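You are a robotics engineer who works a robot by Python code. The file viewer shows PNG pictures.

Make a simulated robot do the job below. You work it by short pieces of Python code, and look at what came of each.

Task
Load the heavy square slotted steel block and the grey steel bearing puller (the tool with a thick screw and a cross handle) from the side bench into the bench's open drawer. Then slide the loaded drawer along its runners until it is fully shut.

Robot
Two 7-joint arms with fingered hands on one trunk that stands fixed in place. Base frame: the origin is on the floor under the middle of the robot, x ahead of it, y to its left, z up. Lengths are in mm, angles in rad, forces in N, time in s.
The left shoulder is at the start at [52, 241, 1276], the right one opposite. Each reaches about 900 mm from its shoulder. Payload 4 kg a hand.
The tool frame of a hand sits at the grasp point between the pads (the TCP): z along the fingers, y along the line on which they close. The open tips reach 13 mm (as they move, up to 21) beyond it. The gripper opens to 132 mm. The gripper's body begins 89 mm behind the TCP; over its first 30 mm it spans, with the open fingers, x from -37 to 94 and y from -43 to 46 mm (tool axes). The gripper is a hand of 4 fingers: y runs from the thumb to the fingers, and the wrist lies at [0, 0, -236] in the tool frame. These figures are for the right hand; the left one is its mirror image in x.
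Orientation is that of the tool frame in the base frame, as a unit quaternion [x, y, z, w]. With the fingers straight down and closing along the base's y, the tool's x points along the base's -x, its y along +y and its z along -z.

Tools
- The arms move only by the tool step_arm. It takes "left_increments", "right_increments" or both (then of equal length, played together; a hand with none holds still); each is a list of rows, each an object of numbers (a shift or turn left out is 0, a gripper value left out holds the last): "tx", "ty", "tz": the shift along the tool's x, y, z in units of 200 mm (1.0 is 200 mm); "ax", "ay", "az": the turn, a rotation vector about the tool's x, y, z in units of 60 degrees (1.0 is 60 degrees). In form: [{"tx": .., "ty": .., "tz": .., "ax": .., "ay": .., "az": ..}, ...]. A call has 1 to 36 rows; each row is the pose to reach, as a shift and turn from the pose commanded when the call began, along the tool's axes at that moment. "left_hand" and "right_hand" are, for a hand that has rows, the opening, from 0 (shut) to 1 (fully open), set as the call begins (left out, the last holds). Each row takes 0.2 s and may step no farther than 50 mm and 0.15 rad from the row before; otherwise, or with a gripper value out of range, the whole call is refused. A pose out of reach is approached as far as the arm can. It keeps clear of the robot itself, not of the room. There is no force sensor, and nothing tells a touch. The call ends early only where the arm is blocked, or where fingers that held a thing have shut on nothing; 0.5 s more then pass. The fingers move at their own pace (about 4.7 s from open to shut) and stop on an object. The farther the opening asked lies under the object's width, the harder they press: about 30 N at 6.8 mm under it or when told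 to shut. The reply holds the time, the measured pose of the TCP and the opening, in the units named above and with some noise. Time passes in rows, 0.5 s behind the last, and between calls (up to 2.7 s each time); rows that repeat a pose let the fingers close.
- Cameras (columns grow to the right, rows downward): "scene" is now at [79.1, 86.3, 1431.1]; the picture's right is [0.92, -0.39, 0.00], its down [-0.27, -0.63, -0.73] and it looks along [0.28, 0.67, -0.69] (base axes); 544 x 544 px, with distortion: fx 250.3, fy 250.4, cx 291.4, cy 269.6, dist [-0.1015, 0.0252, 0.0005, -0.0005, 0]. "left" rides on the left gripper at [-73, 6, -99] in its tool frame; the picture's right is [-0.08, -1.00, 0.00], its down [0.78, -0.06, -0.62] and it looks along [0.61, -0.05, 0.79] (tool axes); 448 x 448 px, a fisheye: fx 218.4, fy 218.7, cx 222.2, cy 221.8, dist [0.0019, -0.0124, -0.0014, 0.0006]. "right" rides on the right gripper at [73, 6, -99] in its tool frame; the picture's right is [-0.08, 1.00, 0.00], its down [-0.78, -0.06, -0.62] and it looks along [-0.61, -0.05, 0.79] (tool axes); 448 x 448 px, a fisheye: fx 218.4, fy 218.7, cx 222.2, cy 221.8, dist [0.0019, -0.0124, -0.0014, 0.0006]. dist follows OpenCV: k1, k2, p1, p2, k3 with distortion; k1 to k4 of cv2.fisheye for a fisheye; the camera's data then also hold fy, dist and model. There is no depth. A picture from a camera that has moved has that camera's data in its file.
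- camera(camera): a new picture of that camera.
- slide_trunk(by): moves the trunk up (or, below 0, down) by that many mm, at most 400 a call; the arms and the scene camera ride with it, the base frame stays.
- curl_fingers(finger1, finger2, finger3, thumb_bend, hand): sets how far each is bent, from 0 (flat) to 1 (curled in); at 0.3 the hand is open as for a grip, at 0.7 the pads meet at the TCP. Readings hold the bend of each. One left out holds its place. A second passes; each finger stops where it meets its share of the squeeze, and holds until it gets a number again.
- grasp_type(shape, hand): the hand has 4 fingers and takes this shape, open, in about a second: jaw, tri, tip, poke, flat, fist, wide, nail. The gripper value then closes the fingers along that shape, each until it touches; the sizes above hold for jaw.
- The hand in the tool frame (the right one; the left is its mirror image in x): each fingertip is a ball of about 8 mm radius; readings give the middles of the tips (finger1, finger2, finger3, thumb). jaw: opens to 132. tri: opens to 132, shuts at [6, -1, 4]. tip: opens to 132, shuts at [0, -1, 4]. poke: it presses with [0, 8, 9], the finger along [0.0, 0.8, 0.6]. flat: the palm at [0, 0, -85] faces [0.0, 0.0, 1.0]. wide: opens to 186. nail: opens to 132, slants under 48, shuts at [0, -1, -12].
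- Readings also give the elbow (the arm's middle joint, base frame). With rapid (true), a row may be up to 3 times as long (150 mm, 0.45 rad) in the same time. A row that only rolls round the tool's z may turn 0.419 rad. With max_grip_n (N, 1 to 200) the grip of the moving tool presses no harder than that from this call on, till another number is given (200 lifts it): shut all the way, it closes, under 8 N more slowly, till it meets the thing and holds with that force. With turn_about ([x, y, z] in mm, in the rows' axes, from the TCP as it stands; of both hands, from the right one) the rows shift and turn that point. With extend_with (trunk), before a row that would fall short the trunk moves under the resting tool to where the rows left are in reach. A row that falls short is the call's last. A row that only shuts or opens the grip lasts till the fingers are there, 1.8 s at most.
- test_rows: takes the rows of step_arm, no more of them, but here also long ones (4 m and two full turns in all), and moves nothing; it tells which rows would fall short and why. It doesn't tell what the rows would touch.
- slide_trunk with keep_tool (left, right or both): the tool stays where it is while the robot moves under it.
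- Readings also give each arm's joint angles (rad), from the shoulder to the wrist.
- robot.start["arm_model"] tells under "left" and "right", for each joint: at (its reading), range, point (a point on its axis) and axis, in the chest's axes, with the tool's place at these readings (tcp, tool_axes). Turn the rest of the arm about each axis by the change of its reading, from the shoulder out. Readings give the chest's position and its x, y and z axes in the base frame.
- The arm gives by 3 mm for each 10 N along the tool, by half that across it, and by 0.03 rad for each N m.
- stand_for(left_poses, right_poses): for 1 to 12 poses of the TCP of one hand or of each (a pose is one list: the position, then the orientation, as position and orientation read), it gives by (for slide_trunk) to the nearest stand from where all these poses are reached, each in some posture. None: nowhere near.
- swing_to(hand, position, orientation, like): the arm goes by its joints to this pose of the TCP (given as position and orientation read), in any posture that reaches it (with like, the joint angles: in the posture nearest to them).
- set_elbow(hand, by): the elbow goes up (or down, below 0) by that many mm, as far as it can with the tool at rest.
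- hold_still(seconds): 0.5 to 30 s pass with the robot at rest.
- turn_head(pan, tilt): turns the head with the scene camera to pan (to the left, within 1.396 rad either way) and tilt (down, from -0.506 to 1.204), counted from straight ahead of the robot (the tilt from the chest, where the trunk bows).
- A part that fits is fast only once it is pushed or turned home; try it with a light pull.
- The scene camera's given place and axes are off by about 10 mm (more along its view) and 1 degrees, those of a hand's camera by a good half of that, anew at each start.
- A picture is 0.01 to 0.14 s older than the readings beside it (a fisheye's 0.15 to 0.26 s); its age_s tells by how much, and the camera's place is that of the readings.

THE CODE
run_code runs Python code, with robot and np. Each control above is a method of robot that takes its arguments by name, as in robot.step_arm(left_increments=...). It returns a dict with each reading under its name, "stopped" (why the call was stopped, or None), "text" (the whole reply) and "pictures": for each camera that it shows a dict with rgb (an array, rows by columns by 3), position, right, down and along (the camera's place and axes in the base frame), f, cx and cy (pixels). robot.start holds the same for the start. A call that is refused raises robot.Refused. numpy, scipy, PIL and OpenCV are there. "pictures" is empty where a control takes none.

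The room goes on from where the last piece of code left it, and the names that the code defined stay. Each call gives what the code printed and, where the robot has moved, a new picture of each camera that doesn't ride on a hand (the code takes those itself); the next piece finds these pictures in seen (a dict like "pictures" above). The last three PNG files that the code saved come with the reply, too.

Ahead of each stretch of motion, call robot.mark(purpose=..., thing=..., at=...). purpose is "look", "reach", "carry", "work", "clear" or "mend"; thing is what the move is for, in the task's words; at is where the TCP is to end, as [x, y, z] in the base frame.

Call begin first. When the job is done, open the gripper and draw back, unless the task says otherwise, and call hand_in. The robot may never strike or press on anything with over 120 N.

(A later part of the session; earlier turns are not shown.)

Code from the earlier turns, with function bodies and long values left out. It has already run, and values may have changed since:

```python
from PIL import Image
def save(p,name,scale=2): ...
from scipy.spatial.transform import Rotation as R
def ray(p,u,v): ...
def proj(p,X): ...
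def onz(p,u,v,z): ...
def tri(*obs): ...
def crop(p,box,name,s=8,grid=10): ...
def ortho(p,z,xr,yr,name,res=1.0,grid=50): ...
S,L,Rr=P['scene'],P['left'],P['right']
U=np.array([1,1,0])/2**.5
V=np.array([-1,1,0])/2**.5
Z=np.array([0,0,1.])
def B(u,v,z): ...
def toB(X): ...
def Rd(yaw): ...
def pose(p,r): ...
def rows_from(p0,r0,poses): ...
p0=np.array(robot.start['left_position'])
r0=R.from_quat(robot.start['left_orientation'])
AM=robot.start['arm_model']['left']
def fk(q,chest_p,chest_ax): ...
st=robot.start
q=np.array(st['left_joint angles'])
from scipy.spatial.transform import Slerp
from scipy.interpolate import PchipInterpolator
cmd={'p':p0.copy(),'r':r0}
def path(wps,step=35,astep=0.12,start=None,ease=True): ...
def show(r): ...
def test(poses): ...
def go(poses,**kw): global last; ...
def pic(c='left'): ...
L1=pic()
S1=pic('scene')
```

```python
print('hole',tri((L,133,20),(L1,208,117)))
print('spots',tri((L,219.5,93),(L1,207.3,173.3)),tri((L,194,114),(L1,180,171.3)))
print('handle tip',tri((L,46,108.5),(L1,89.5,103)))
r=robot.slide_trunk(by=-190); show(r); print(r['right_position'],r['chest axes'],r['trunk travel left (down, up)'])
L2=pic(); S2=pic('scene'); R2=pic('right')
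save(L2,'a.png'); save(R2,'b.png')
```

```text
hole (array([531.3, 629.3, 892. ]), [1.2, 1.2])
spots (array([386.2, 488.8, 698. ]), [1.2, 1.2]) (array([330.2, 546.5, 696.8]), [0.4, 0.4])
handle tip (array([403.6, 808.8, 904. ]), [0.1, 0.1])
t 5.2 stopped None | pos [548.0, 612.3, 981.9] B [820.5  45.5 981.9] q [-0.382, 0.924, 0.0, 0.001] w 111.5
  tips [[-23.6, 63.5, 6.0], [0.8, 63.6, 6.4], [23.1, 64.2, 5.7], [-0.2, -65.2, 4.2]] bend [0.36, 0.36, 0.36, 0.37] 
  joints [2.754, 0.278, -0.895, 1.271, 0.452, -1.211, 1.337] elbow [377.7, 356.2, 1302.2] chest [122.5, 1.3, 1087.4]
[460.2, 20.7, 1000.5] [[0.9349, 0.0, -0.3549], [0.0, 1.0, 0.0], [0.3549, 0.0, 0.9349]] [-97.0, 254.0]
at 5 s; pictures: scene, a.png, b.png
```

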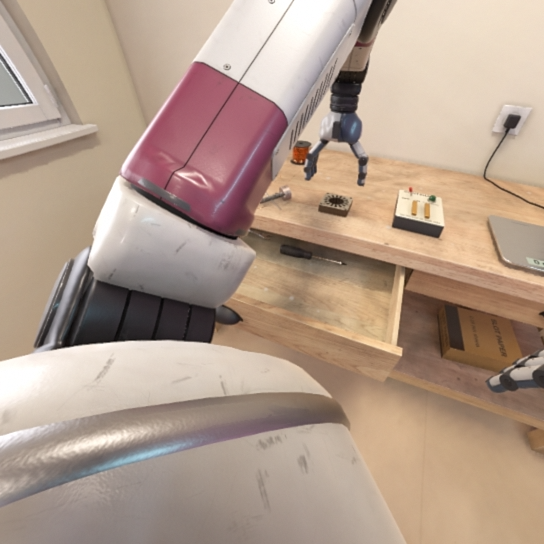

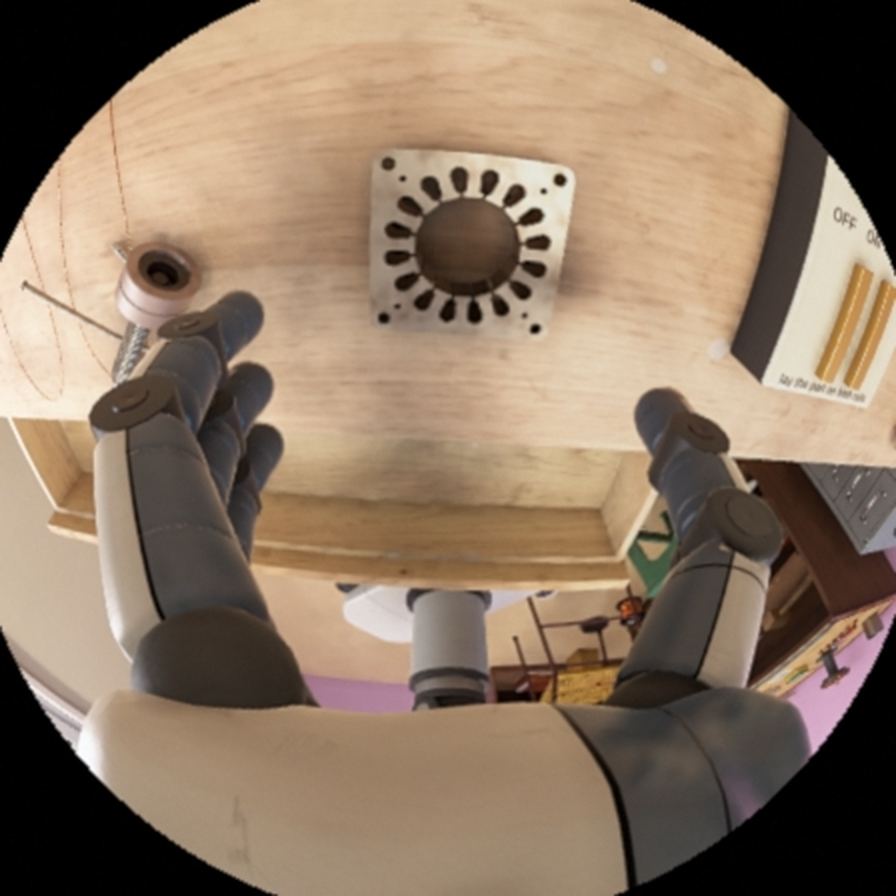

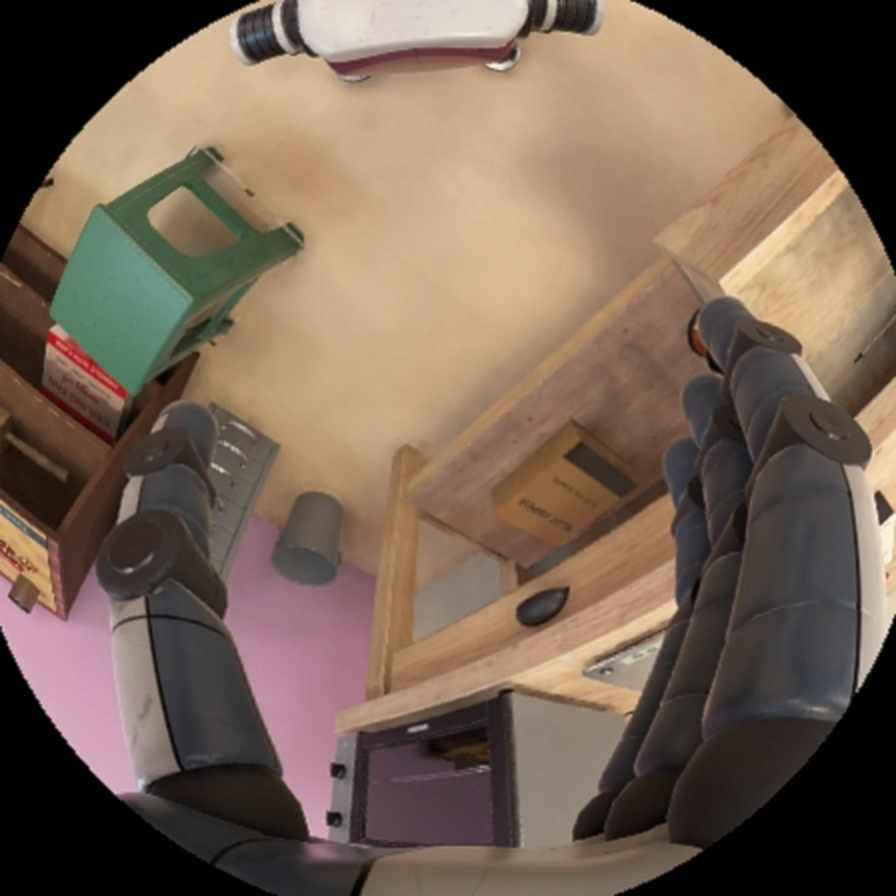

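```python
def blob(p,u,v,rad=3,dark=True):
    g=p['rgb'].astype(float); g=g.mean(2) if dark else g[:,:,2]
    for it in range(3):
        x0,y0=int(round(u)),int(round(v)); w=g[y0-rad:y0+rad+1,x0-rad:x0+rad+1]
        w=(np.median(w)-w) if dark else (w-np.percentile(w,30))
        w=np.clip(w-0.3*w.max(),0,None); yy,xx=np.mgrid[-rad:rad+1,-rad:rad+1]
        u=x0+(w*xx).sum()/w.sum(); v=y0+(w*yy).sum()/w.sum()
    return p,u,v
h1=[(210,76),(253.5,79),(249.5,119),(208,117)]; h2=[(193.5,81.5),(280,89.5),(267.5,164),(191.5,159)]
H=[]
for a,b in zip(h1,h2):
    X,e=tri(blob(L1,*a),blob(L2,*b,rad=5)); H.append(X); print(X,toB(X),e)
print('center',np.mean(H,0),toB(np.mean(H,0)))
print(tri(blob(L,133,20),blob(L1,208,117),blob(L2,191.5,159,rad=5)))
print('bench spots',tri(blob(L1,282.5,46,dark=False),blob(L2,329,32.5,5,dark=False)),tri(blob(L1,310,128,dark=False),blob(L2,358.5,174.5,5,dark=False)))
crop(L2,(0,80,150,230),'a.png',6)
crop(L1,(70,70,180,160),'b.png',9)
crop(S2,(200,160,440,400),'c.png',4)
```

```text
[582.2 678.2 952.6] [891.2  67.9 952.6] [1.9, 1.9]
[628.4 631.6 888.4] [891.    2.3 888.4] [2.9, 2.9]
[579.9 589.3 911.3] [826.7   6.6 911.3] [2.3, 2.3]
[537.1 636.  922.3] [829.5  69.9 922.3] [0.5, 0.5]
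center [581.9   633.775 918.65 ] [859.6  36.7 918.6]
(array([530. , 630.5, 892.6]), [2.9, 3.2, 3.8])
bench spots (array([717.1, 649.4, 857. ]), [2.0, 2.0]) (array([657.8, 499.3, 877.5]), [3.3, 3.3])
at 5 s; pictures: a.png, b.png, c.png
```

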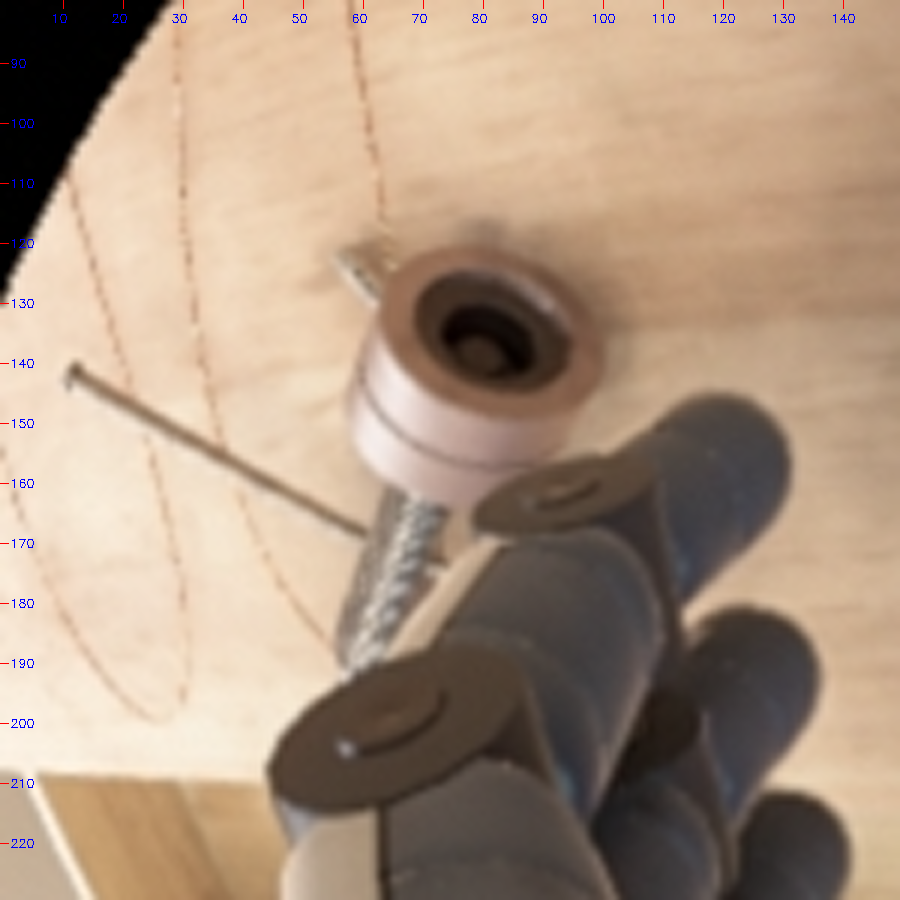

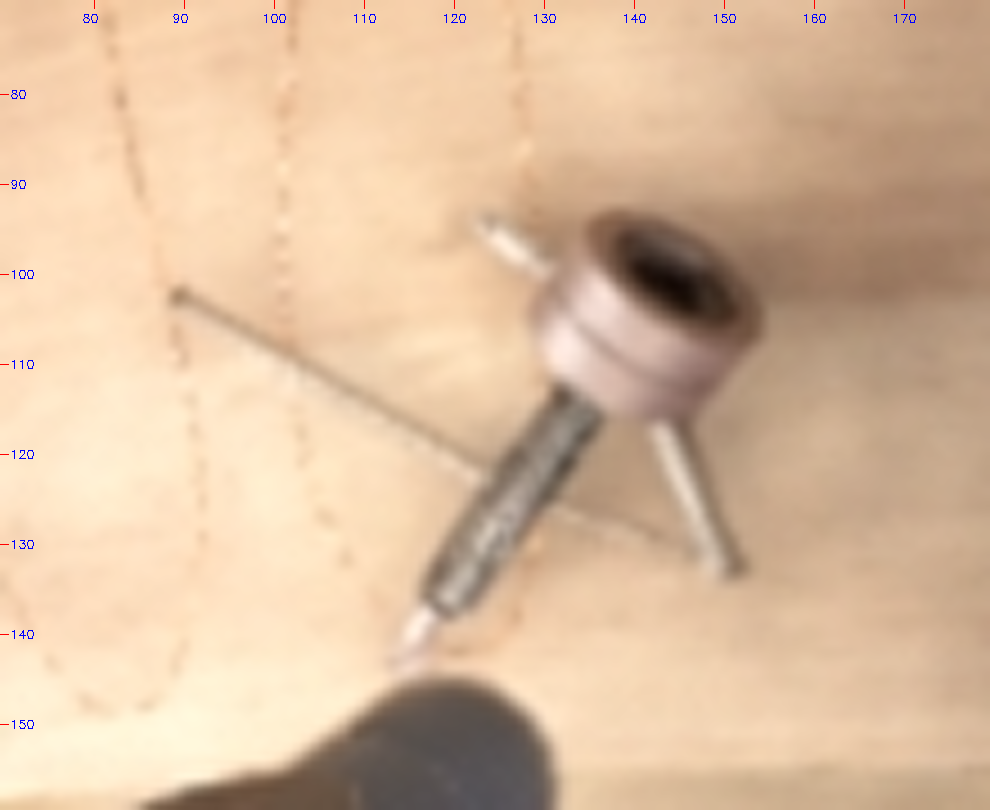

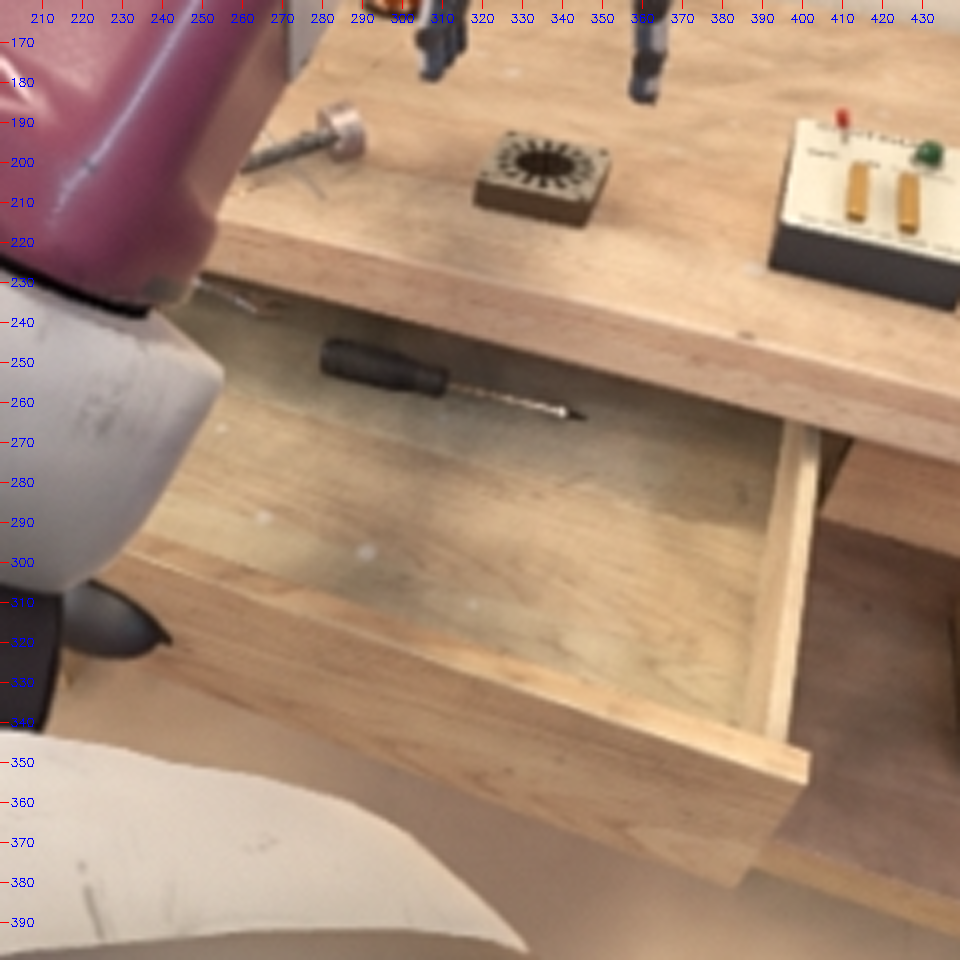

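```python
def multi(items,name,s=10,half=20):
    tiles=[]
    for p,u,v in items:
        x0=int(max(0,min(u-half,p['rgb'].shape[1]-2*half))); y0=int(max(0,min(v-half,p['rgb'].shape[0]-2*half)))
        crop(p,(x0,y0,x0+2*half,y0+2*half),'/tmp/t.bmp',s,5); tiles.append(np.array(Image.open('/tmp/t.bmp')))
    while len(tiles)%3: tiles.append(tiles[0]*0)
    Image.fromarray(np.vstack([np.hstack(tiles[i:i+3]) for i in range(0,len(tiles),3)])).save(name)
multi([(S1,360,248),(S2,335,203),(Rr,435,175),(L1,297,232),(L2,310,287),(R2,360,141),(R2,327,122),(L1,305,165),(L2,28,260)],'a.png')
multi([(S1,426,258),(S2,410,208),(L1,340,70),(L1,325,130),(L2,375,183),(S2,361,172),(S1,400,172),(S,358,235),(S2,310,170)],'b.png',s=8,half=25)
```

```text
at 5 s; pictures: a.png, b.png
```

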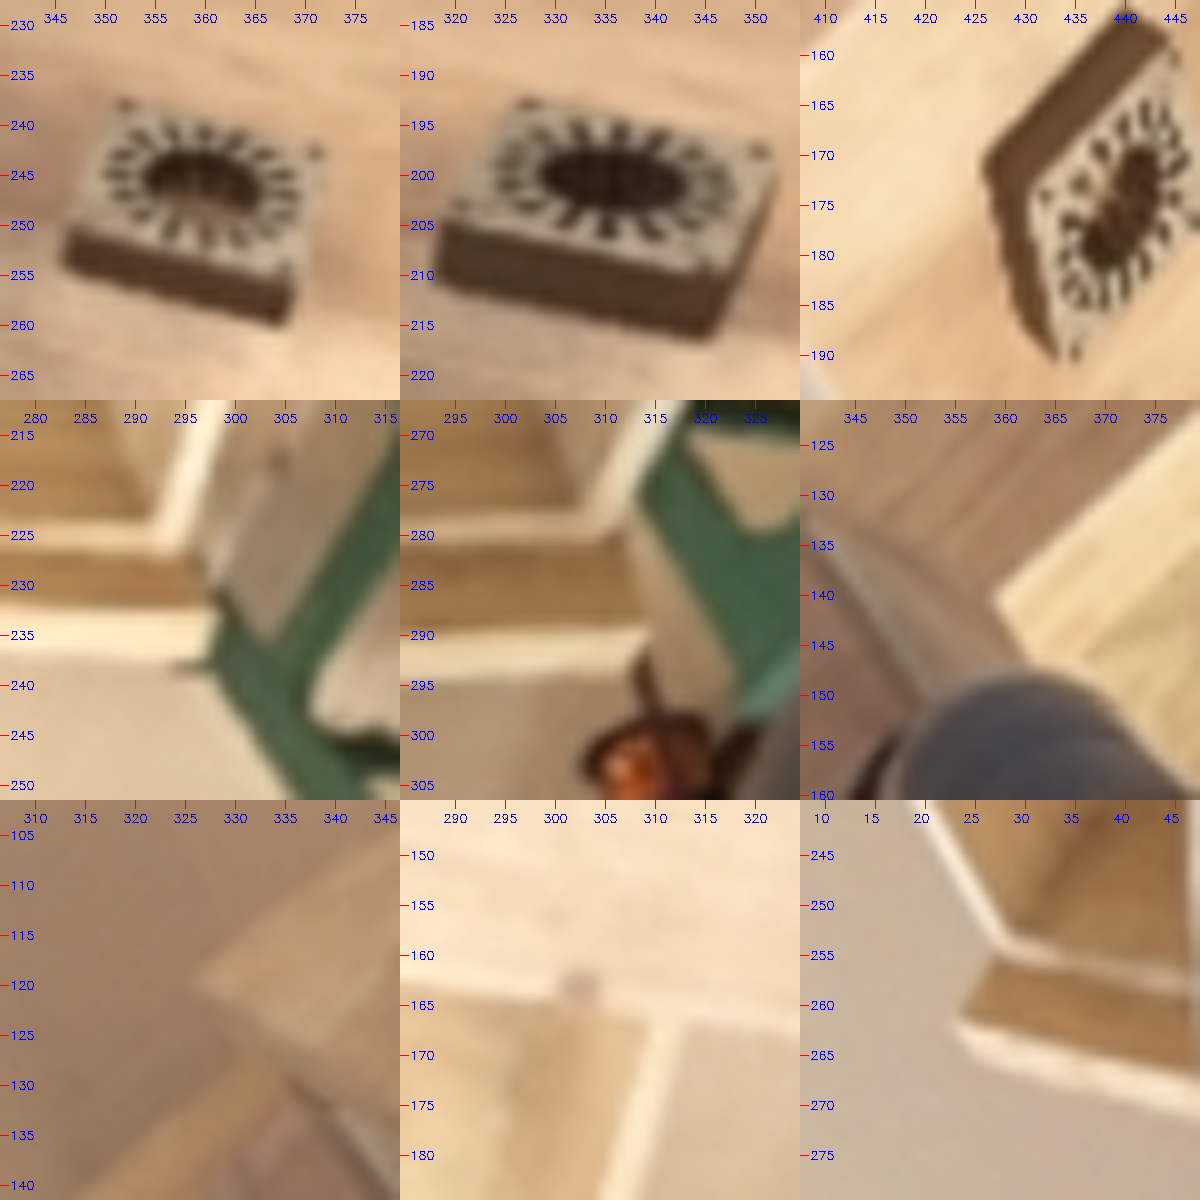

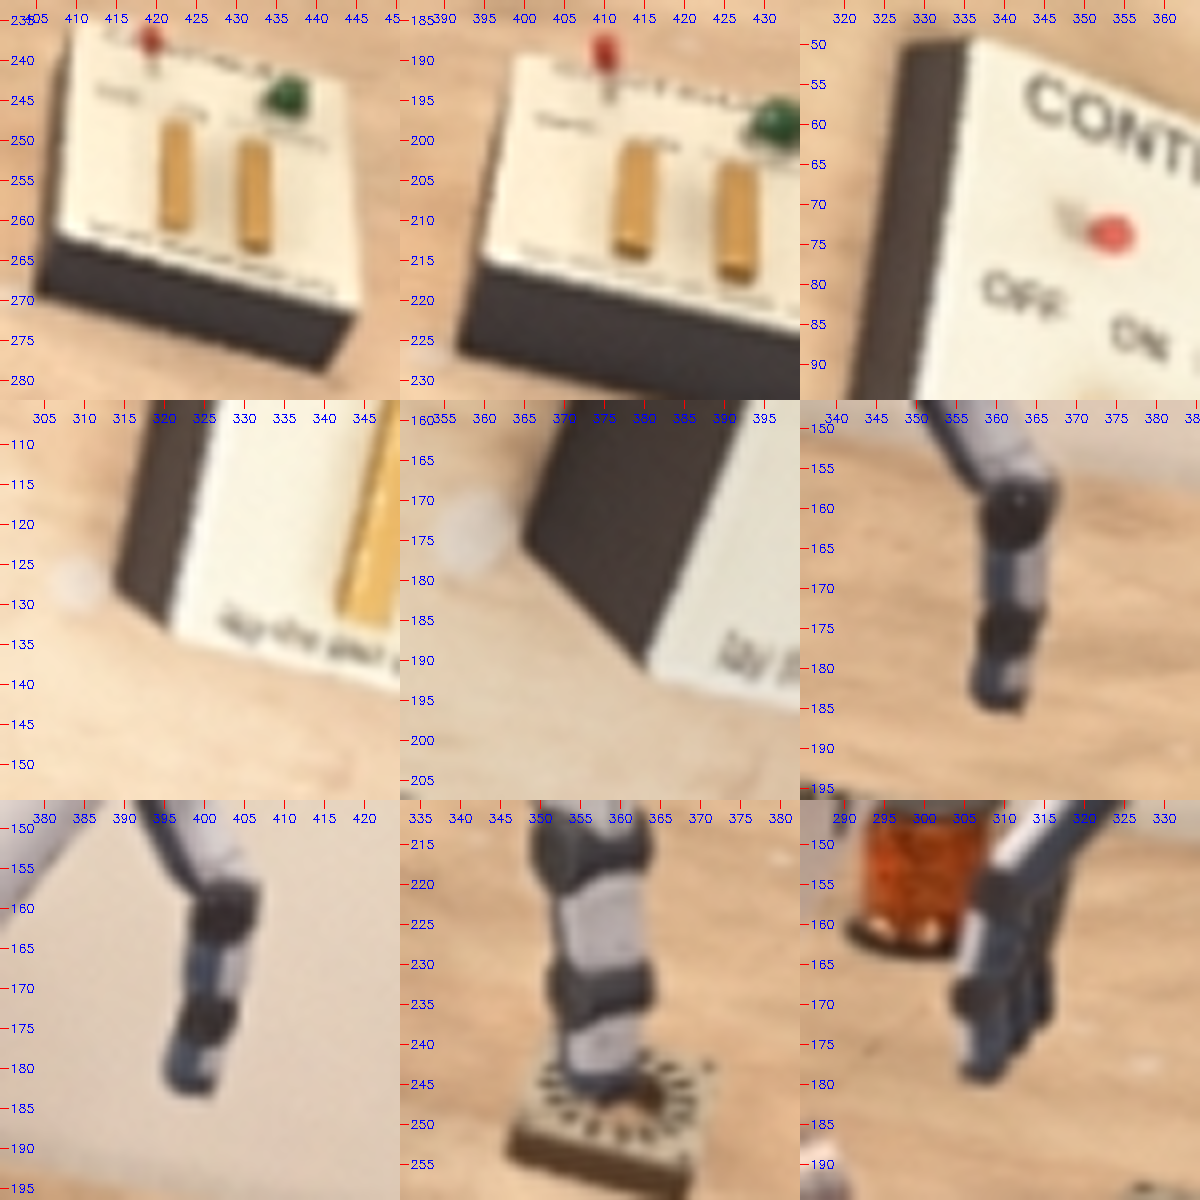

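```python
from scipy.optimize import least_squares
PIC=dict(S=S,S1=S1,S2=S2,L=L,L1=L1,L2=L2,R=Rr,R2=R2)
def bl(n,u,v,rad=3,dark=True): return (n,)+blob(PIC[n],u,v,rad,dark)[1:]
OBS=dict(
 hA=[bl('L1',*h1[0]),bl('L2',*h2[0],5),('S1',352,238),('S2',327.3,193)],
 hB=[bl('L1',*h1[1]),bl('L2',*h2[1],5),('S1',371,242.8),('S',371,242.8),('S2',350.2,197.7),('R',435,189.8)],
 hC=[bl('L1',*h1[2]),bl('L2',*h2[2],5),('R',432,174),('S2',344.6,208.3)],
 hD=[bl('L1',*h1[3]),bl('L2',*h2[3],5),bl('L',133,20),('S2',320.6,203.1),('R',444.6,160.5)],
 s1=[bl('L1',282.5,46,3,False),bl('L2',329,32.5,5,False)],
 s2=[('L1',309.8,128),('L2',358.3,174.4),('S2',388,226.5)],
 knot=[('S',401,285.3),('S2',386,243),('L1',302.4,163.1)],
 cb=[('S1',404.5,269.3),('S',404.5,269.3),('S2',391.5,226.5),('L1',313.8,128.5),('L2',364.8,175.7)],
 ct=[('S1',407.7,261.3),('S2',394.6,215),('L1',320.7,134),('L2',380.2,192)],
 red=[('S1',419.3,237.5),('S2',410,189),('L1',353.4,73.8)],
 f1=[('L',219.5,93),('L1',207.3,173.3),('R',385,86),('S2',291,297.3)],
 f2=[('L',194,114),('L1',180,171.3),('R',399,74),('S2',265.3,288.7)],
 dc=[('S',414.5,374),('R',311.5,112.5),('L',361,80),('S2',401.3,355.3),('R2',358.8,140.3),('L1',297.3,237.2),('L2',312.3,293.6)],
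 dci=[('S',414.5,367.5),('L',356.5,73),('S2',401.3,348),('L1',298.5,232.5),('L2',314.6,289)],
 db=[('R',295,104),('S2',384,381.5),('R2',326,119.7)],
 dwall=[('L',343,71),('L1',292,223.5),('L2',307.5,277.5)],
 hT=[('L',46,108.5),('L1',89.5,102.3),('L2',11.8,141.5)],
)
def tipw(r,i): return np.array(r['left_position'])+R.from_quat(r['left_orientation']).apply(r['left_fingertips'][i])
KN=[('S2',359.4,182.3,tipw(r,3)),('S1',398.3,180.2,tipw(last,3)),('S',357.6,242.8,tipw(st,3)),('S2',307.4,176.7,tipw(r,2))]
GROUP=dict(bench=['s1','s2','knot','cb'],btop=['hA','hB','hC','hD'],floor=['f1','f2'])
def adj(p,m,e=np.zeros(6)):
    q=dict(p); A=np.stack([p['right'],p['down'],p['along']],1)
    A2=A@R.from_rotvec(m[:3]+e[:3]).as_matrix(); q['position']=p['position']+A@(m[3:]+e[3:])
    q['right'],q['down'],q['along']=A2.T; return q
def BA():
    global M,PT,PA
    pn=list(PIC); on=list(OBS)
    X0=np.concatenate([np.zeros(18+6*len(pn))]+[tri(*[(PIC[n],u,v) for n,u,v in OBS[k]])[0] for k in on])
    def un(x):
        M=dict(S=x[0:6],L=x[6:12],R=x[12:18]); E={n:x[18+6*i:24+6*i] for i,n in enumerate(pn)}; o=18+6*len(pn)
        return M,E,{k:x[o+3*i:o+3*i+3] for i,k in enumerate(on)},{n:adj(PIC[n],M[n[0]],E[n]) for n in pn}
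    def res(x):
        M,E,PT,PA=un(x); out=[]
        for k in on:
            for n,u,v in OBS[k]: out+=list((proj(PA[n],PT[k])[0]-[u,v])/0.4)
        for n,u,v,X in KN: out+=list((proj(PA[n],X)[0]-[u,v])/0.8)
        for c in M:
            s=1 if c=='S' else .6; out+=list(M[c][:3]/(0.012*s))+list(M[c][3:]/(np.array([7,7,12])*s))
        for n in E: out+=list(E[n][:3]/0.0025)+list(E[n][3:]/0.6)
        for g in GROUP.values():
            zs=np.array([PT[k][2] for k in g]); out+=list((zs-zs.mean())/0.3)
        return np.array(out)
    sol=least_squares(res,X0,loss='soft_l1',x_scale='jac'); M,E,PT,PA=un(sol.x)
    print('cost',sol.cost,len(sol.fun)-len(X0)); sd=np.sqrt(np.diag(np.linalg.inv(sol.jac.T@sol.jac))); sdP=un(sd)[2]
    for c in M: print(c,M[c][:3].round(4),M[c][3:].round(1))
    for k in on: print(k,PT[k].round(1),toB(PT[k]),'sd',sdP[k].round(1),[round(float(np.linalg.norm(proj(PA[n],PT[k])[0]-[u,v])),1) for n,u,v in OBS[k]])
BA()
```

```text
cost 24.25867425924038 103
S [-0.0064  0.0067 -0.0025] [-2.9 -9.8 -0.6]
L [-0.0078 -0.007   0.0038] [-1.5  7.3  0.3]
R [-0.0009  0.0054 -0.0017] [-0.9  2.1 16. ]
hA [570.3 676.4 901.5] [881.6  75.  901.5] sd [2.  2.3 2.1] [0.1, 0.0, 0.2, 0.2]
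hB [618.8 627.8 901.4] [881.5   6.3 901.4] sd [2.1 2.3 2.1] [0.1, 0.0, 0.1, 0.1, 0.3, 0.1]
hC [570.  579.7 901.5] [812.9   6.8 901.5] sd [2.1 2.2 2.1] [0.1, 0.1, 0.2, 0.2]
hD [521.9 627.9 901.5] [813.1  75.  901.5] sd [2.  2.1 2.1] [0.1, 0.2, 0.7, 0.4, 0.3]
s1 [700.3 644.7 880.1] [951.1 -39.3 880.1] sd [2.3 2.6 2.2] [0.1, 0.0]
s2 [650.9 491.3 880. ] [ 807.7 -112.8  880. ] sd [2.4 2.4 2.2] [0.4, 0.5, 0.2]
knot [599.7 436.  880. ] [ 732.4 -115.7  880. ] sd [2.5 2.4 2.2] [0.5, 0.1, 0.3]
cb [657.8 485.3 880.3] [ 808.3 -121.9  880.3] sd [2.4 2.4 2.2] [0.3, 0.4, 0.4, 0.1, 0.3]
ct [656.7 485.7 917. ] [ 807.8 -120.9  917. ] sd [2.4 2.4 2.2] [0.1, 0.4, 0.2, 0.2]
red [761.7 552.8 938.2] [ 929.5 -147.7  938.2] sd [2.6 2.7 2.5] [0.3, 0.2, 0.1]
f1 [377.7 490.2 722.6] [613.7  79.6 722.6] sd [2.2 2.2 2.8] [0.3, 0.5, 0.4, 0.1]
f2 [324.1 546.7 722.6] [615.7 157.4 722.6] sd [2.1 2.3 2.8] [0.1, 0.2, 0.0, 0.1]
dc [474.4 208.1 823.9] [ 482.6 -188.3  823.9] sd [2.9 2.3 2.8] [0.2, 0.2, 0.1, 0.1, 0.1, 0.5, 0.1]
dci [486.1 220.8 822.2] [ 499.9 -187.6  822.2] sd [2.9 2.4 2.8] [0.5, 0.2, 0.3, 0.4, 0.1]
db [472.2 206.2 712.1] [ 479.7 -188.1  712.1] sd [3.2 2.8 4.8] [0.1, 0.0, 0.0]
dwall [482.5 239.6 796.1] [ 510.6 -171.8  796.1] sd [2.9 2.9 3.3] [0.0, 0.1, 0.0]
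hT [397.1 805.5 912.8] [850.4 288.8 912.8] sd [2.2 2.2 2.7] [0.6, 0.1, 0.3]
at 5 s; pictures: none, as the robot has not moved
```

```python
cmd['p']=np.array([548.0,611.9,981.8])
rs=[robot.camera(camera='left') for i in range(4)]
print([x.get('left_position') for x in rs])
ortho(PA['L2'],901.5,(490,650),(550,710),'b.png',0.25,20)
robot.mark(purpose='reach',thing='heavy square slotted steel block',at=[570,628,899])
ps=path([([568,627,945],Rd(45)),([569.7,628.6,899],Rd(45))],step=25)
test(ps)
r=go(ps,left_hand=0.8)
L3=pic(); S3=pic('scene'); save(L3,'a.png'); crop(S3,(290,160,380,240),'c.png',10)
```

```text
[None, None, None, None]
5 every row is in reach
left fingertips at the last pose, as now bent (base frame): [[541.0, 690.0, 892.0], [525.0, 674.0, 892.0], [509.0, 658.0, 892.0], [616.0, 583.0, 894.0]]
t 6.6 stopped None | pos [570.6, 628.9, 898.9] B [848.2  41.2 898.9] q [-0.382, 0.924, 0.0, 0.0] w 104.4
  tips [[-23.1, 61.2, 4.5], [0.1, 61.2, 5.6], [23.2, 60.1, 5.0], [-0.3, -61.4, 3.4]] bend [0.38, 0.38, 0.38, 0.39] 
  joints [2.588, 0.37, -0.808, 1.19, 0.494, -1.108, 1.34] elbow [399.9, 386.7, 1251.9] chest [123.4, 0.2, 1086.5]
  err [ 0.9  0.3 -0.1] [0.    0.    0.001]
at 7 s; pictures: scene, b.png, a.png, c.png
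```

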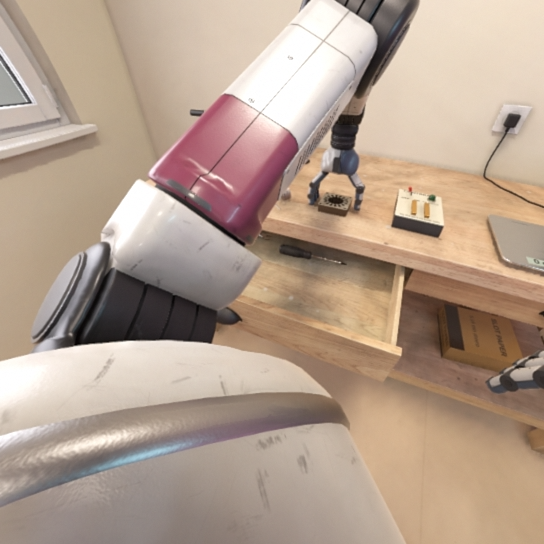

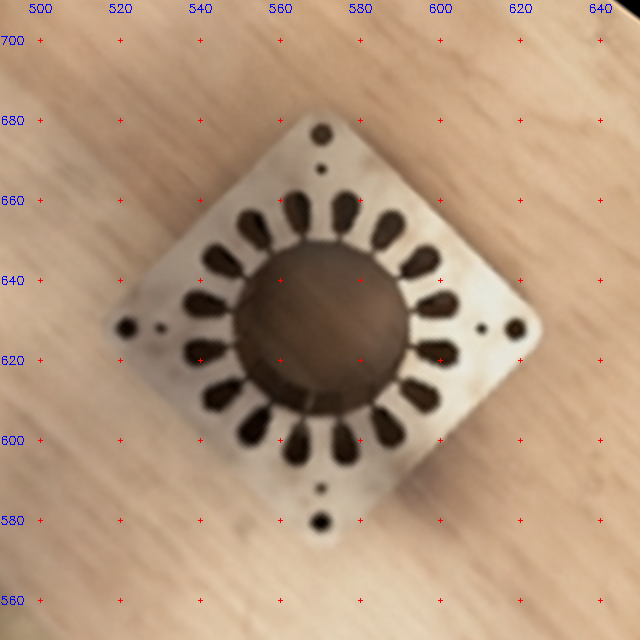

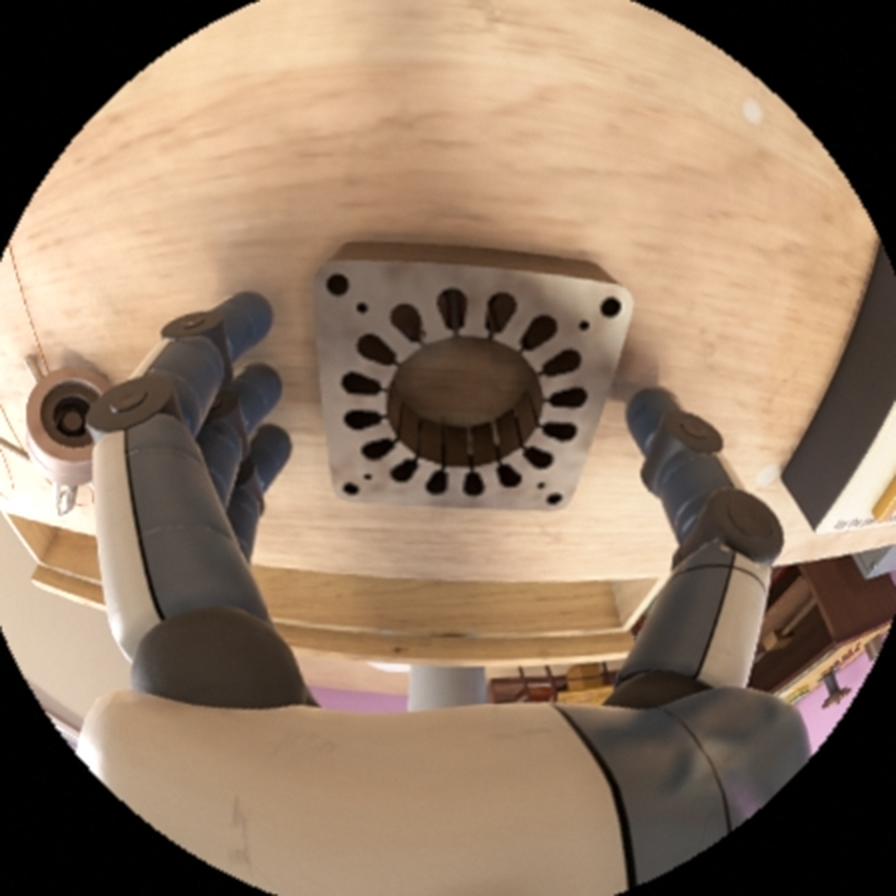

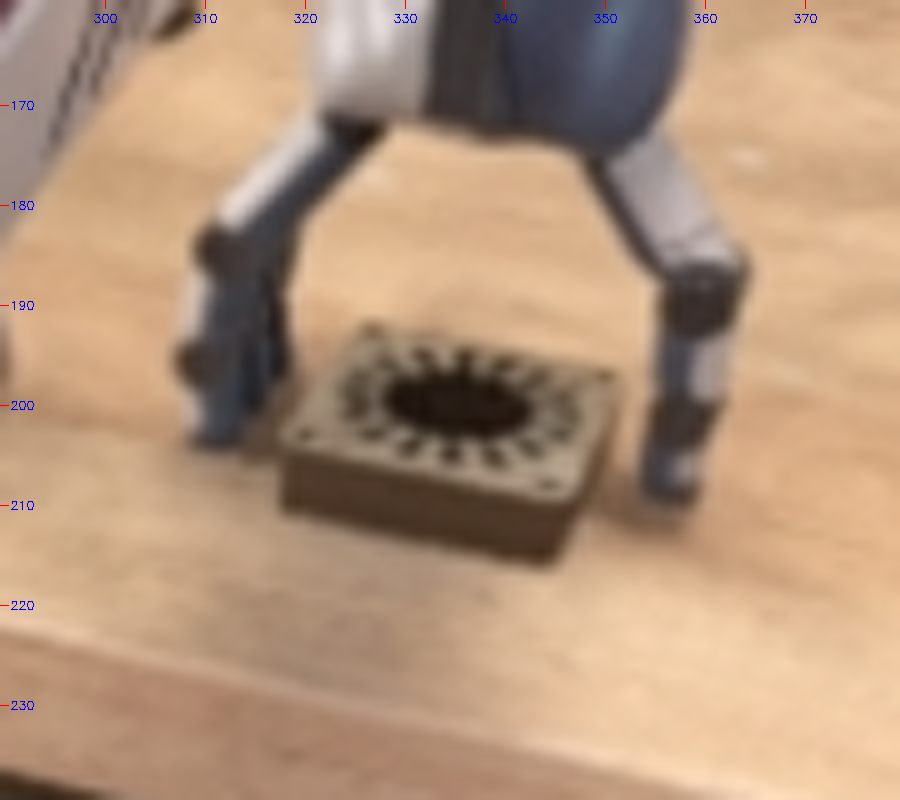

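```python
PIC['L3']=L3; PIC['S3']=S3
for k,(u,v,rad) in dict(hA=(168.5,142,7),hB=(305,153,7),hC=(277,249,5),hD=(175,244,5)).items(): OBS[k].append(bl('L3',u,v,rad))
OBS['s1'].append(bl('L3',376,55.5,7,False)); OBS['s2'].append(bl('L3',383.5,237,6,False))
OBS['hA'].append(('S3',326.8,192.4)); OBS['hB'].append(('S3',350,197.2)); OBS['hC'].append(('S3',344.3,208.1)); OBS['hD'].append(('S3',320.1,203))
KN+= [('S3',356.5,207,tipw(r,3)),('S3',311,201.7,tipw(r,2))]
BA()
```

```text
cost 32.486324085103945 127
S [-0.0064  0.0081 -0.0039] [-3.4 -9.2 -1.9]
L [-0.0079 -0.0043  0.0069] [-3.3  7.4 -1.4]
R [-0.0019  0.0047 -0.0015] [-2.3  2.6 15.4]
hA [571.7 677.4 901. ] [883.3  74.7 901. ] sd [1.8 2.2 1.8] [0.1, 0.2, 0.1, 0.2, 0.1, 0.1]
hB [620.3 628.4 901. ] [883.    5.7 901. ] sd [1.9 2.3 1.8] [0.1, 0.1, 0.1, 0.1, 0.3, 0.1, 0.1, 0.1]
hC [571.2 580.1 901.1] [814.1   6.2 901.1] sd [1.9 2.2 1.8] [0.2, 0.0, 0.2, 0.2, 0.3, 0.2]
hD [523.  628.9 901.1] [814.5  74.9 901.1] sd [1.8 2.  1.8] [0.1, 0.3, 0.6, 0.3, 0.3, 0.1, 0.1]
s1 [702.2 645.5 879.7] [952.9 -40.1 879.7] sd [2.  2.5 2. ] [0.1, 0.1, 0.1]
s2 [651.9 491.2 879.7] [ 808.3 -113.6  879.7] sd [2.2 2.5 2. ] [0.6, 0.4, 0.3, 1.1]
knot [600.9 435.7 879.7] [ 733.  -116.8  879.7] sd [2.4 2.4 2. ] [0.5, 0.1, 0.2]
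cb [659.3 485.1 880. ] [ 809.2 -123.2  880. ] sd [2.3 2.4 2. ] [0.4, 0.4, 0.5, 0.1, 0.3]
ct [658.1 485.6 917.1] [ 808.7 -122.   917.1] sd [2.2 2.5 2.1] [0.1, 0.5, 0.2, 0.2]
red [763.7 553.  938.4] [ 931.  -149.   938.4] sd [2.4 2.7 2.3] [0.3, 0.2, 0.1]
f1 [378.4 490.3 721. ] [614.3  79.1 721. ] sd [2.1 2.1 2.5] [0.2, 0.4, 0.3, 0.1]
f2 [324.7 547.1 721. ] [616.4 157.3 721. ] sd [2.  2.1 2.5] [0.1, 0.1, 0.0, 0.1]
dc [475.  206.9 823.9] [ 482.2 -189.6  823.9] sd [2.9 2.2 2.5] [0.2, 0.2, 0.0, 0.1, 0.1, 0.5, 0.1]
dci [486.8 219.7 822.2] [ 499.6 -188.9  822.2] sd [2.9 2.3 2.5] [0.5, 0.2, 0.3, 0.4, 0.1]
db [472.9 205.  711.9] [ 479.3 -189.5  711.9] sd [3.2 2.6 4.5] [0.1, 0.0, 0.0]
dwall [483.3 238.5 796. ] [ 510.4 -173.1  796. ] sd [2.9 2.8 3. ] [0.0, 0.1, 0.0]
hT [398.1 807.  911.9] [852.2 289.2 911.9] sd [2.1 2.1 2.5] [0.6, 0.1, 0.3]
at 7 s; pictures: none, as the robot has not moved
```

```python
g=np.array([571,629,896.5])
r=go([(g,Rd(45))]*5,left_hand=0.0)
L4=pic(); save(L4,'a.png'); print(r['text'])
```

```text
t 8.1 stopped None | pos [572.8, 630.6, 896.4] B [850.9  40.9 896.4] q [-0.382, 0.924, 0.0, 0.0] w 79.1
  tips [[-23.0, 45.9, 5.6], [0.4, 45.9, 4.4], [23.5, 46.5, 4.9], [0.1, -50.7, 4.6]] bend [0.47, 0.47, 0.47, 0.45] 
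  joints [2.58, 0.375, -0.805, 1.178, 0.494, -1.11, 1.342] elbow [401.8, 389.0, 1248.7] chest [123.3, 0.2, 1086.5]
  err [ 1.8  1.6 -0.1] [0.    0.    0.001]
time: 8.1
left_position: [572.8, 630.6, 896.4]
left_orientation: [-0.382, 0.924, 0.0, 0.0]
left_grip_width: 79.1
left_shape: jaw
left_bend: [0.47, 0.47, 0.47, 0.45]
left_fingertips: [[-23.0, 45.9, 5.6], [0.4, 45.9, 4.4], [23.5, 46.5, 4.9], [0.1, -50.7, 4.6]]
left_joint angles: [2.58, 0.375, -0.805, 1.178, 0.494, -1.11, 1.342]
left_elbow: [401.8, 389.0, 1248.7]
right_position: [460.0, 19.8, 998.7]
right_orientation: [-0.001, 1.0, -0.002, -0.001]
right_grip_width: 131.7
right_shape: jaw
right_bend: [0.3, 0.3, 0.3, 0.3]
right_fingertips: [[22.6, 74.2, 4.7], [0.5, 74.1, 4.3], [-23.3, 74.1, 4.6], [0.6, -75.9, 4.3]]
right_joint angles: [2.96, 0.075, 0.979, 1.871, -0.559, -1.077, -0.391]
right_elbow: [333.2, -244.0, 1366.6]
left joints allow a turn about the tool's z of: [5.061, -1.92]
trunk travel left (down, up): [-97.0, 254.0]
chest position: [123.3, 0.2, 1086.5]
chest axes: [[0.9344, 0.0, -0.3561], [0.0, 1.0, 0.0], [0.3561, 0.0, 0.9344]]
head pan, tilt: [1.171, 0.756]
at 8 s; pictures: scene, a.png
```

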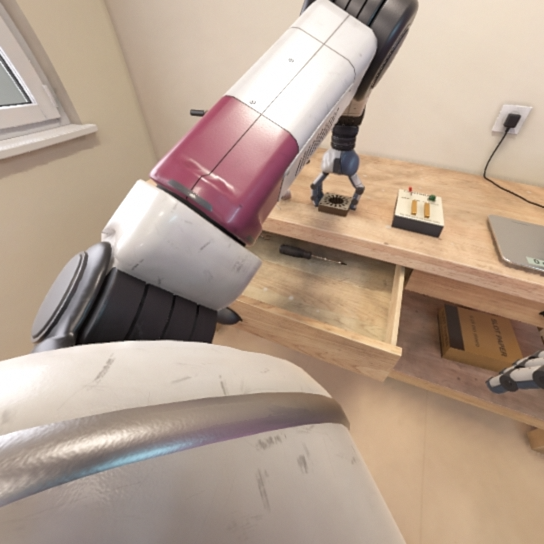

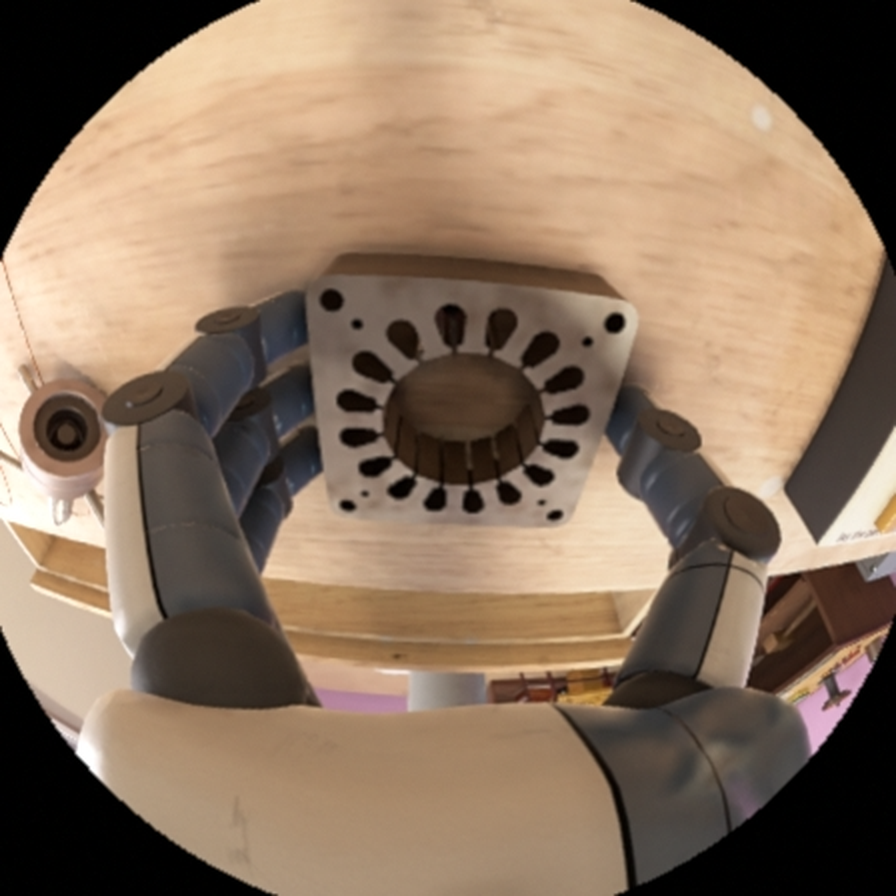

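```python
cmd['p']=cmd['p']+np.array([1.2,0.9,0])
print('edge',[toB(onz(PA['L1'],u,v,879.7)) for u,v in [(290,163.3),(320,167.5),(160,154.5)]],toB(onz(PA['L2'],20,209,879.7)))
tgt=B(597,20,738)
robot.mark(purpose='carry',thing='heavy square slotted steel block',at=tgt.round().tolist())
ps=path([(B(848,41,915),Rd(45)),(B(810,38,945),Rd(45)),(B(660,25,945),Rd(45)),(B(599,20,890),Rd(45)),(B(597,20,765),Rd(45))],step=26)
test(ps)
r=go(ps)
L5=pic(); S5=pic('scene'); save(L5,'a.png')
```

```text
edge [array([729.5, -90.2, 879.7]), array([ 729.3, -158.6,  879.7]), array([730.6, 167.1, 879.7])] [731.8 372.1 879.7]
22 every row is in reach
left fingertips at the last pose, as now bent (base frame): [[391.0, 484.0, 759.0], [375.0, 468.0, 759.0], [359.0, 452.0, 759.0], [444.0, 399.0, 760.0]]
t 13.0 stopped None | pos [407.7, 434.8, 763.3] B [595.7  19.2 763.3] q [-0.382, 0.924, 0.0, -0.001] w 74.7
  tips [[-23.3, 43.6, 4.9], [0.1, 44.4, 4.5], [23.1, 44.2, 5.4], [0.9, -48.9, 3.7]] bend [0.48, 0.48, 0.48, 0.47] 
  joints [2.67, 0.11, -0.642, 2.258, 1.299, -0.414, 0.55] elbow [409.9, 297.1, 1287.4] chest [124.3, 0.0, 1085.9]
  err [-0.3 -1.5 -1.7] [-0.001  0.002  0.001]
at 13 s; pictures: scene, a.png
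```

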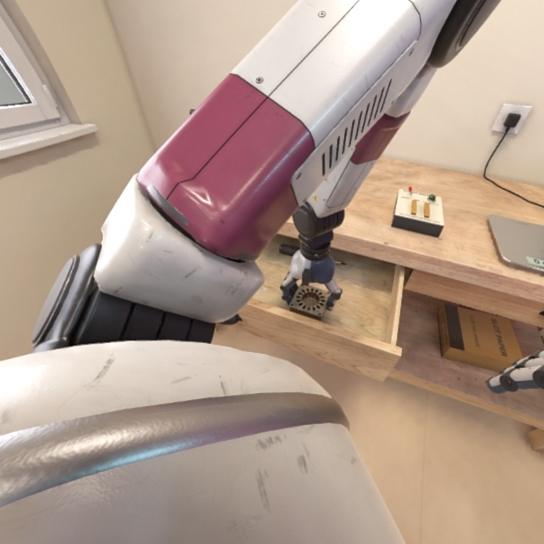

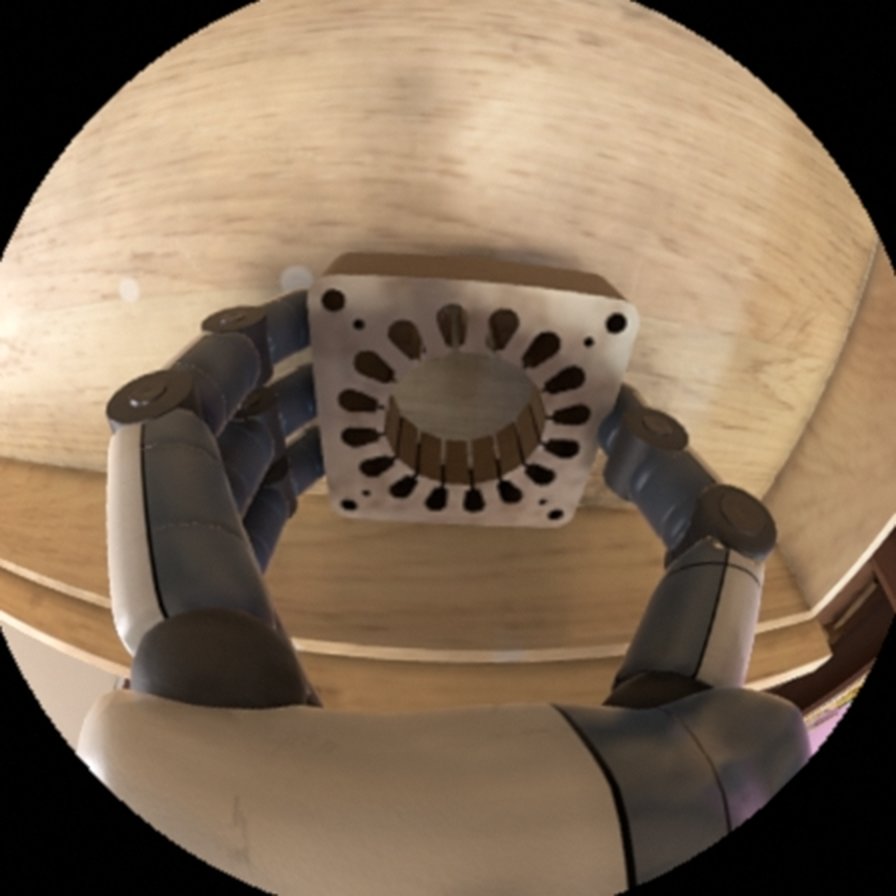

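```python
PIC['L5']=L5
OBS['f1'].append(('L5',148.3,140)); OBS['f2'].append(bl('L5',64,145,6,False)); OBS['dwall'].append(('L5',404.5,304.5))
BA()
```

```text
cost 35.558322482580294 133
S [-0.0058  0.008  -0.0045] [-2.9 -9.2 -0.2]
L [-0.0064 -0.005   0.005 ] [-3.5  7.4 -1. ]
R [-0.0034  0.0054 -0.0018] [-1.   2.4 16.4]
hA [571.8 677.7 901.1] [883.6  74.9 901.1] sd [1.6 1.9 1.6] [0.0, 0.2, 0.1, 0.2, 0.1, 0.1]
hB [620.4 628.9 901. ] [883.4   6.  901. ] sd [1.6 2.  1.6] [0.1, 0.1, 0.1, 0.1, 0.3, 0.1, 0.1, 0.1]
hC [571.5 580.6 901.1] [814.7   6.5 901.1] sd [1.7 1.9 1.6] [0.2, 0.0, 0.2, 0.2, 0.2, 0.1]
hD [523.3 629.2 901.1] [814.9  74.9 901.1] sd [1.6 1.8 1.6] [0.2, 0.2, 0.4, 0.3, 0.3, 0.0, 0.1]
s1 [702.2 645.9 879.6] [953.3 -39.8 879.6] sd [1.7 2.1 1.9] [0.2, 0.1, 0.1]
s2 [652.  492.  879.5] [ 809.  -113.1  879.5] sd [1.8 2.2 1.8] [0.7, 0.4, 0.3, 1.1]
knot [601.2 436.5 879.6] [ 733.7 -116.4  879.6] sd [2.  2.1 1.9] [0.5, 0.1, 0.2]
cb [659.5 485.8 879.9] [ 809.9 -122.8  879.9] sd [1.8 2.2 1.9] [0.4, 0.4, 0.5, 0.1, 0.3]
ct [658.2 486.3 916.9] [ 809.3 -121.6  916.9] sd [1.9 2.2 1.9] [0.1, 0.4, 0.1, 0.2]
red [763.6 553.6 938.5] [ 931.4 -148.5  938.5] sd [2.  2.3 2.2] [0.3, 0.2, 0.0]
f1 [379.9 492.  719.8] [616.5  79.3 719.8] sd [1.7 1.8 2. ] [0.3, 0.8, 0.3, 0.1, 0.2]
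f2 [325.5 548.2 719.9] [617.7 157.5 719.9] sd [1.7 1.9 2. ] [0.0, 0.2, 0.1, 0.1, 0.0]
dc [475.8 208.1 823.4] [ 483.6 -189.3  823.4] sd [2.3 2.  2.2] [0.2, 0.1, 0.0, 0.1, 0.1, 0.4, 0.1]
dci [487.5 220.9 821.8] [ 501.  -188.5  821.8] sd [2.3 2.1 2.3] [0.5, 0.2, 0.4, 0.3, 0.2]
db [474.  206.3 711.3] [ 481.  -189.3  711.3] sd [2.6 2.4 4.3] [0.0, 0.0, 0.0]
dwall [483.9 240.9 797.4] [ 512.6 -171.8  797.4] sd [2.3 2.3 2.3] [0.1, 0.2, 0.3, 0.2]
hT [398.4 807.  912.1] [852.4 288.9 912.1] sd [2.  2.  2.5] [0.9, 0.1, 0.3]
at 13 s; pictures: none, as the robot has not moved
```

```python
r=go([(B(597,20,z),Rd(45)) for z in (754,745,739,736)])
L6=pic()
robot.mark(purpose='clear',thing='heavy square slotted steel block',at=B(600,25,900).round().tolist())
r=go([(cmd['p'],Rd(45))],left_hand=0.76)
L7=pic(); save(L6,'a.png'); save(L7,'b.png')
```

```text
t 14.2 stopped None | pos [407.9, 434.3, 737.5] B [595.5  18.7 737.5] q [-0.382, 0.924, 0.0, -0.001] w 74.6
  tips [[-23.3, 43.6, 4.9], [0.1, 44.4, 4.5], [23.1, 44.2, 5.4], [0.9, -48.9, 3.7]] bend [0.48, 0.48, 0.48, 0.47] 
  joints [2.62, 0.188, -0.578, 2.232, 1.41, -0.333, 0.438] elbow [415.2, 323.3, 1270.8] chest [123.6, 0.0, 1086.2]
  err [-0.1 -2.   1.5] [-0.001  0.002  0.001]
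t 15.6 stopped None | pos [406.5, 434.7, 735.6] B [594.8  19.9 735.6] q [-0.382, 0.924, 0.0, 0.0] w 100.4
  tips [[-23.5, 59.4, 5.2], [-0.6, 58.3, 4.5], [22.5, 58.2, 4.7], [-0.5, -58.6, 4.7]] bend [0.39, 0.39, 0.39, 0.4] 
  joints [2.62, 0.195, -0.574, 2.231, 1.417, -0.328, 0.429] elbow [414.9, 324.1, 1268.8] chest [123.7, 0.1, 1086.1]
  err [-1.5 -1.6 -0.4] [0.    0.    0.001]
at 16 s; pictures: scene, a.png, b.png
```

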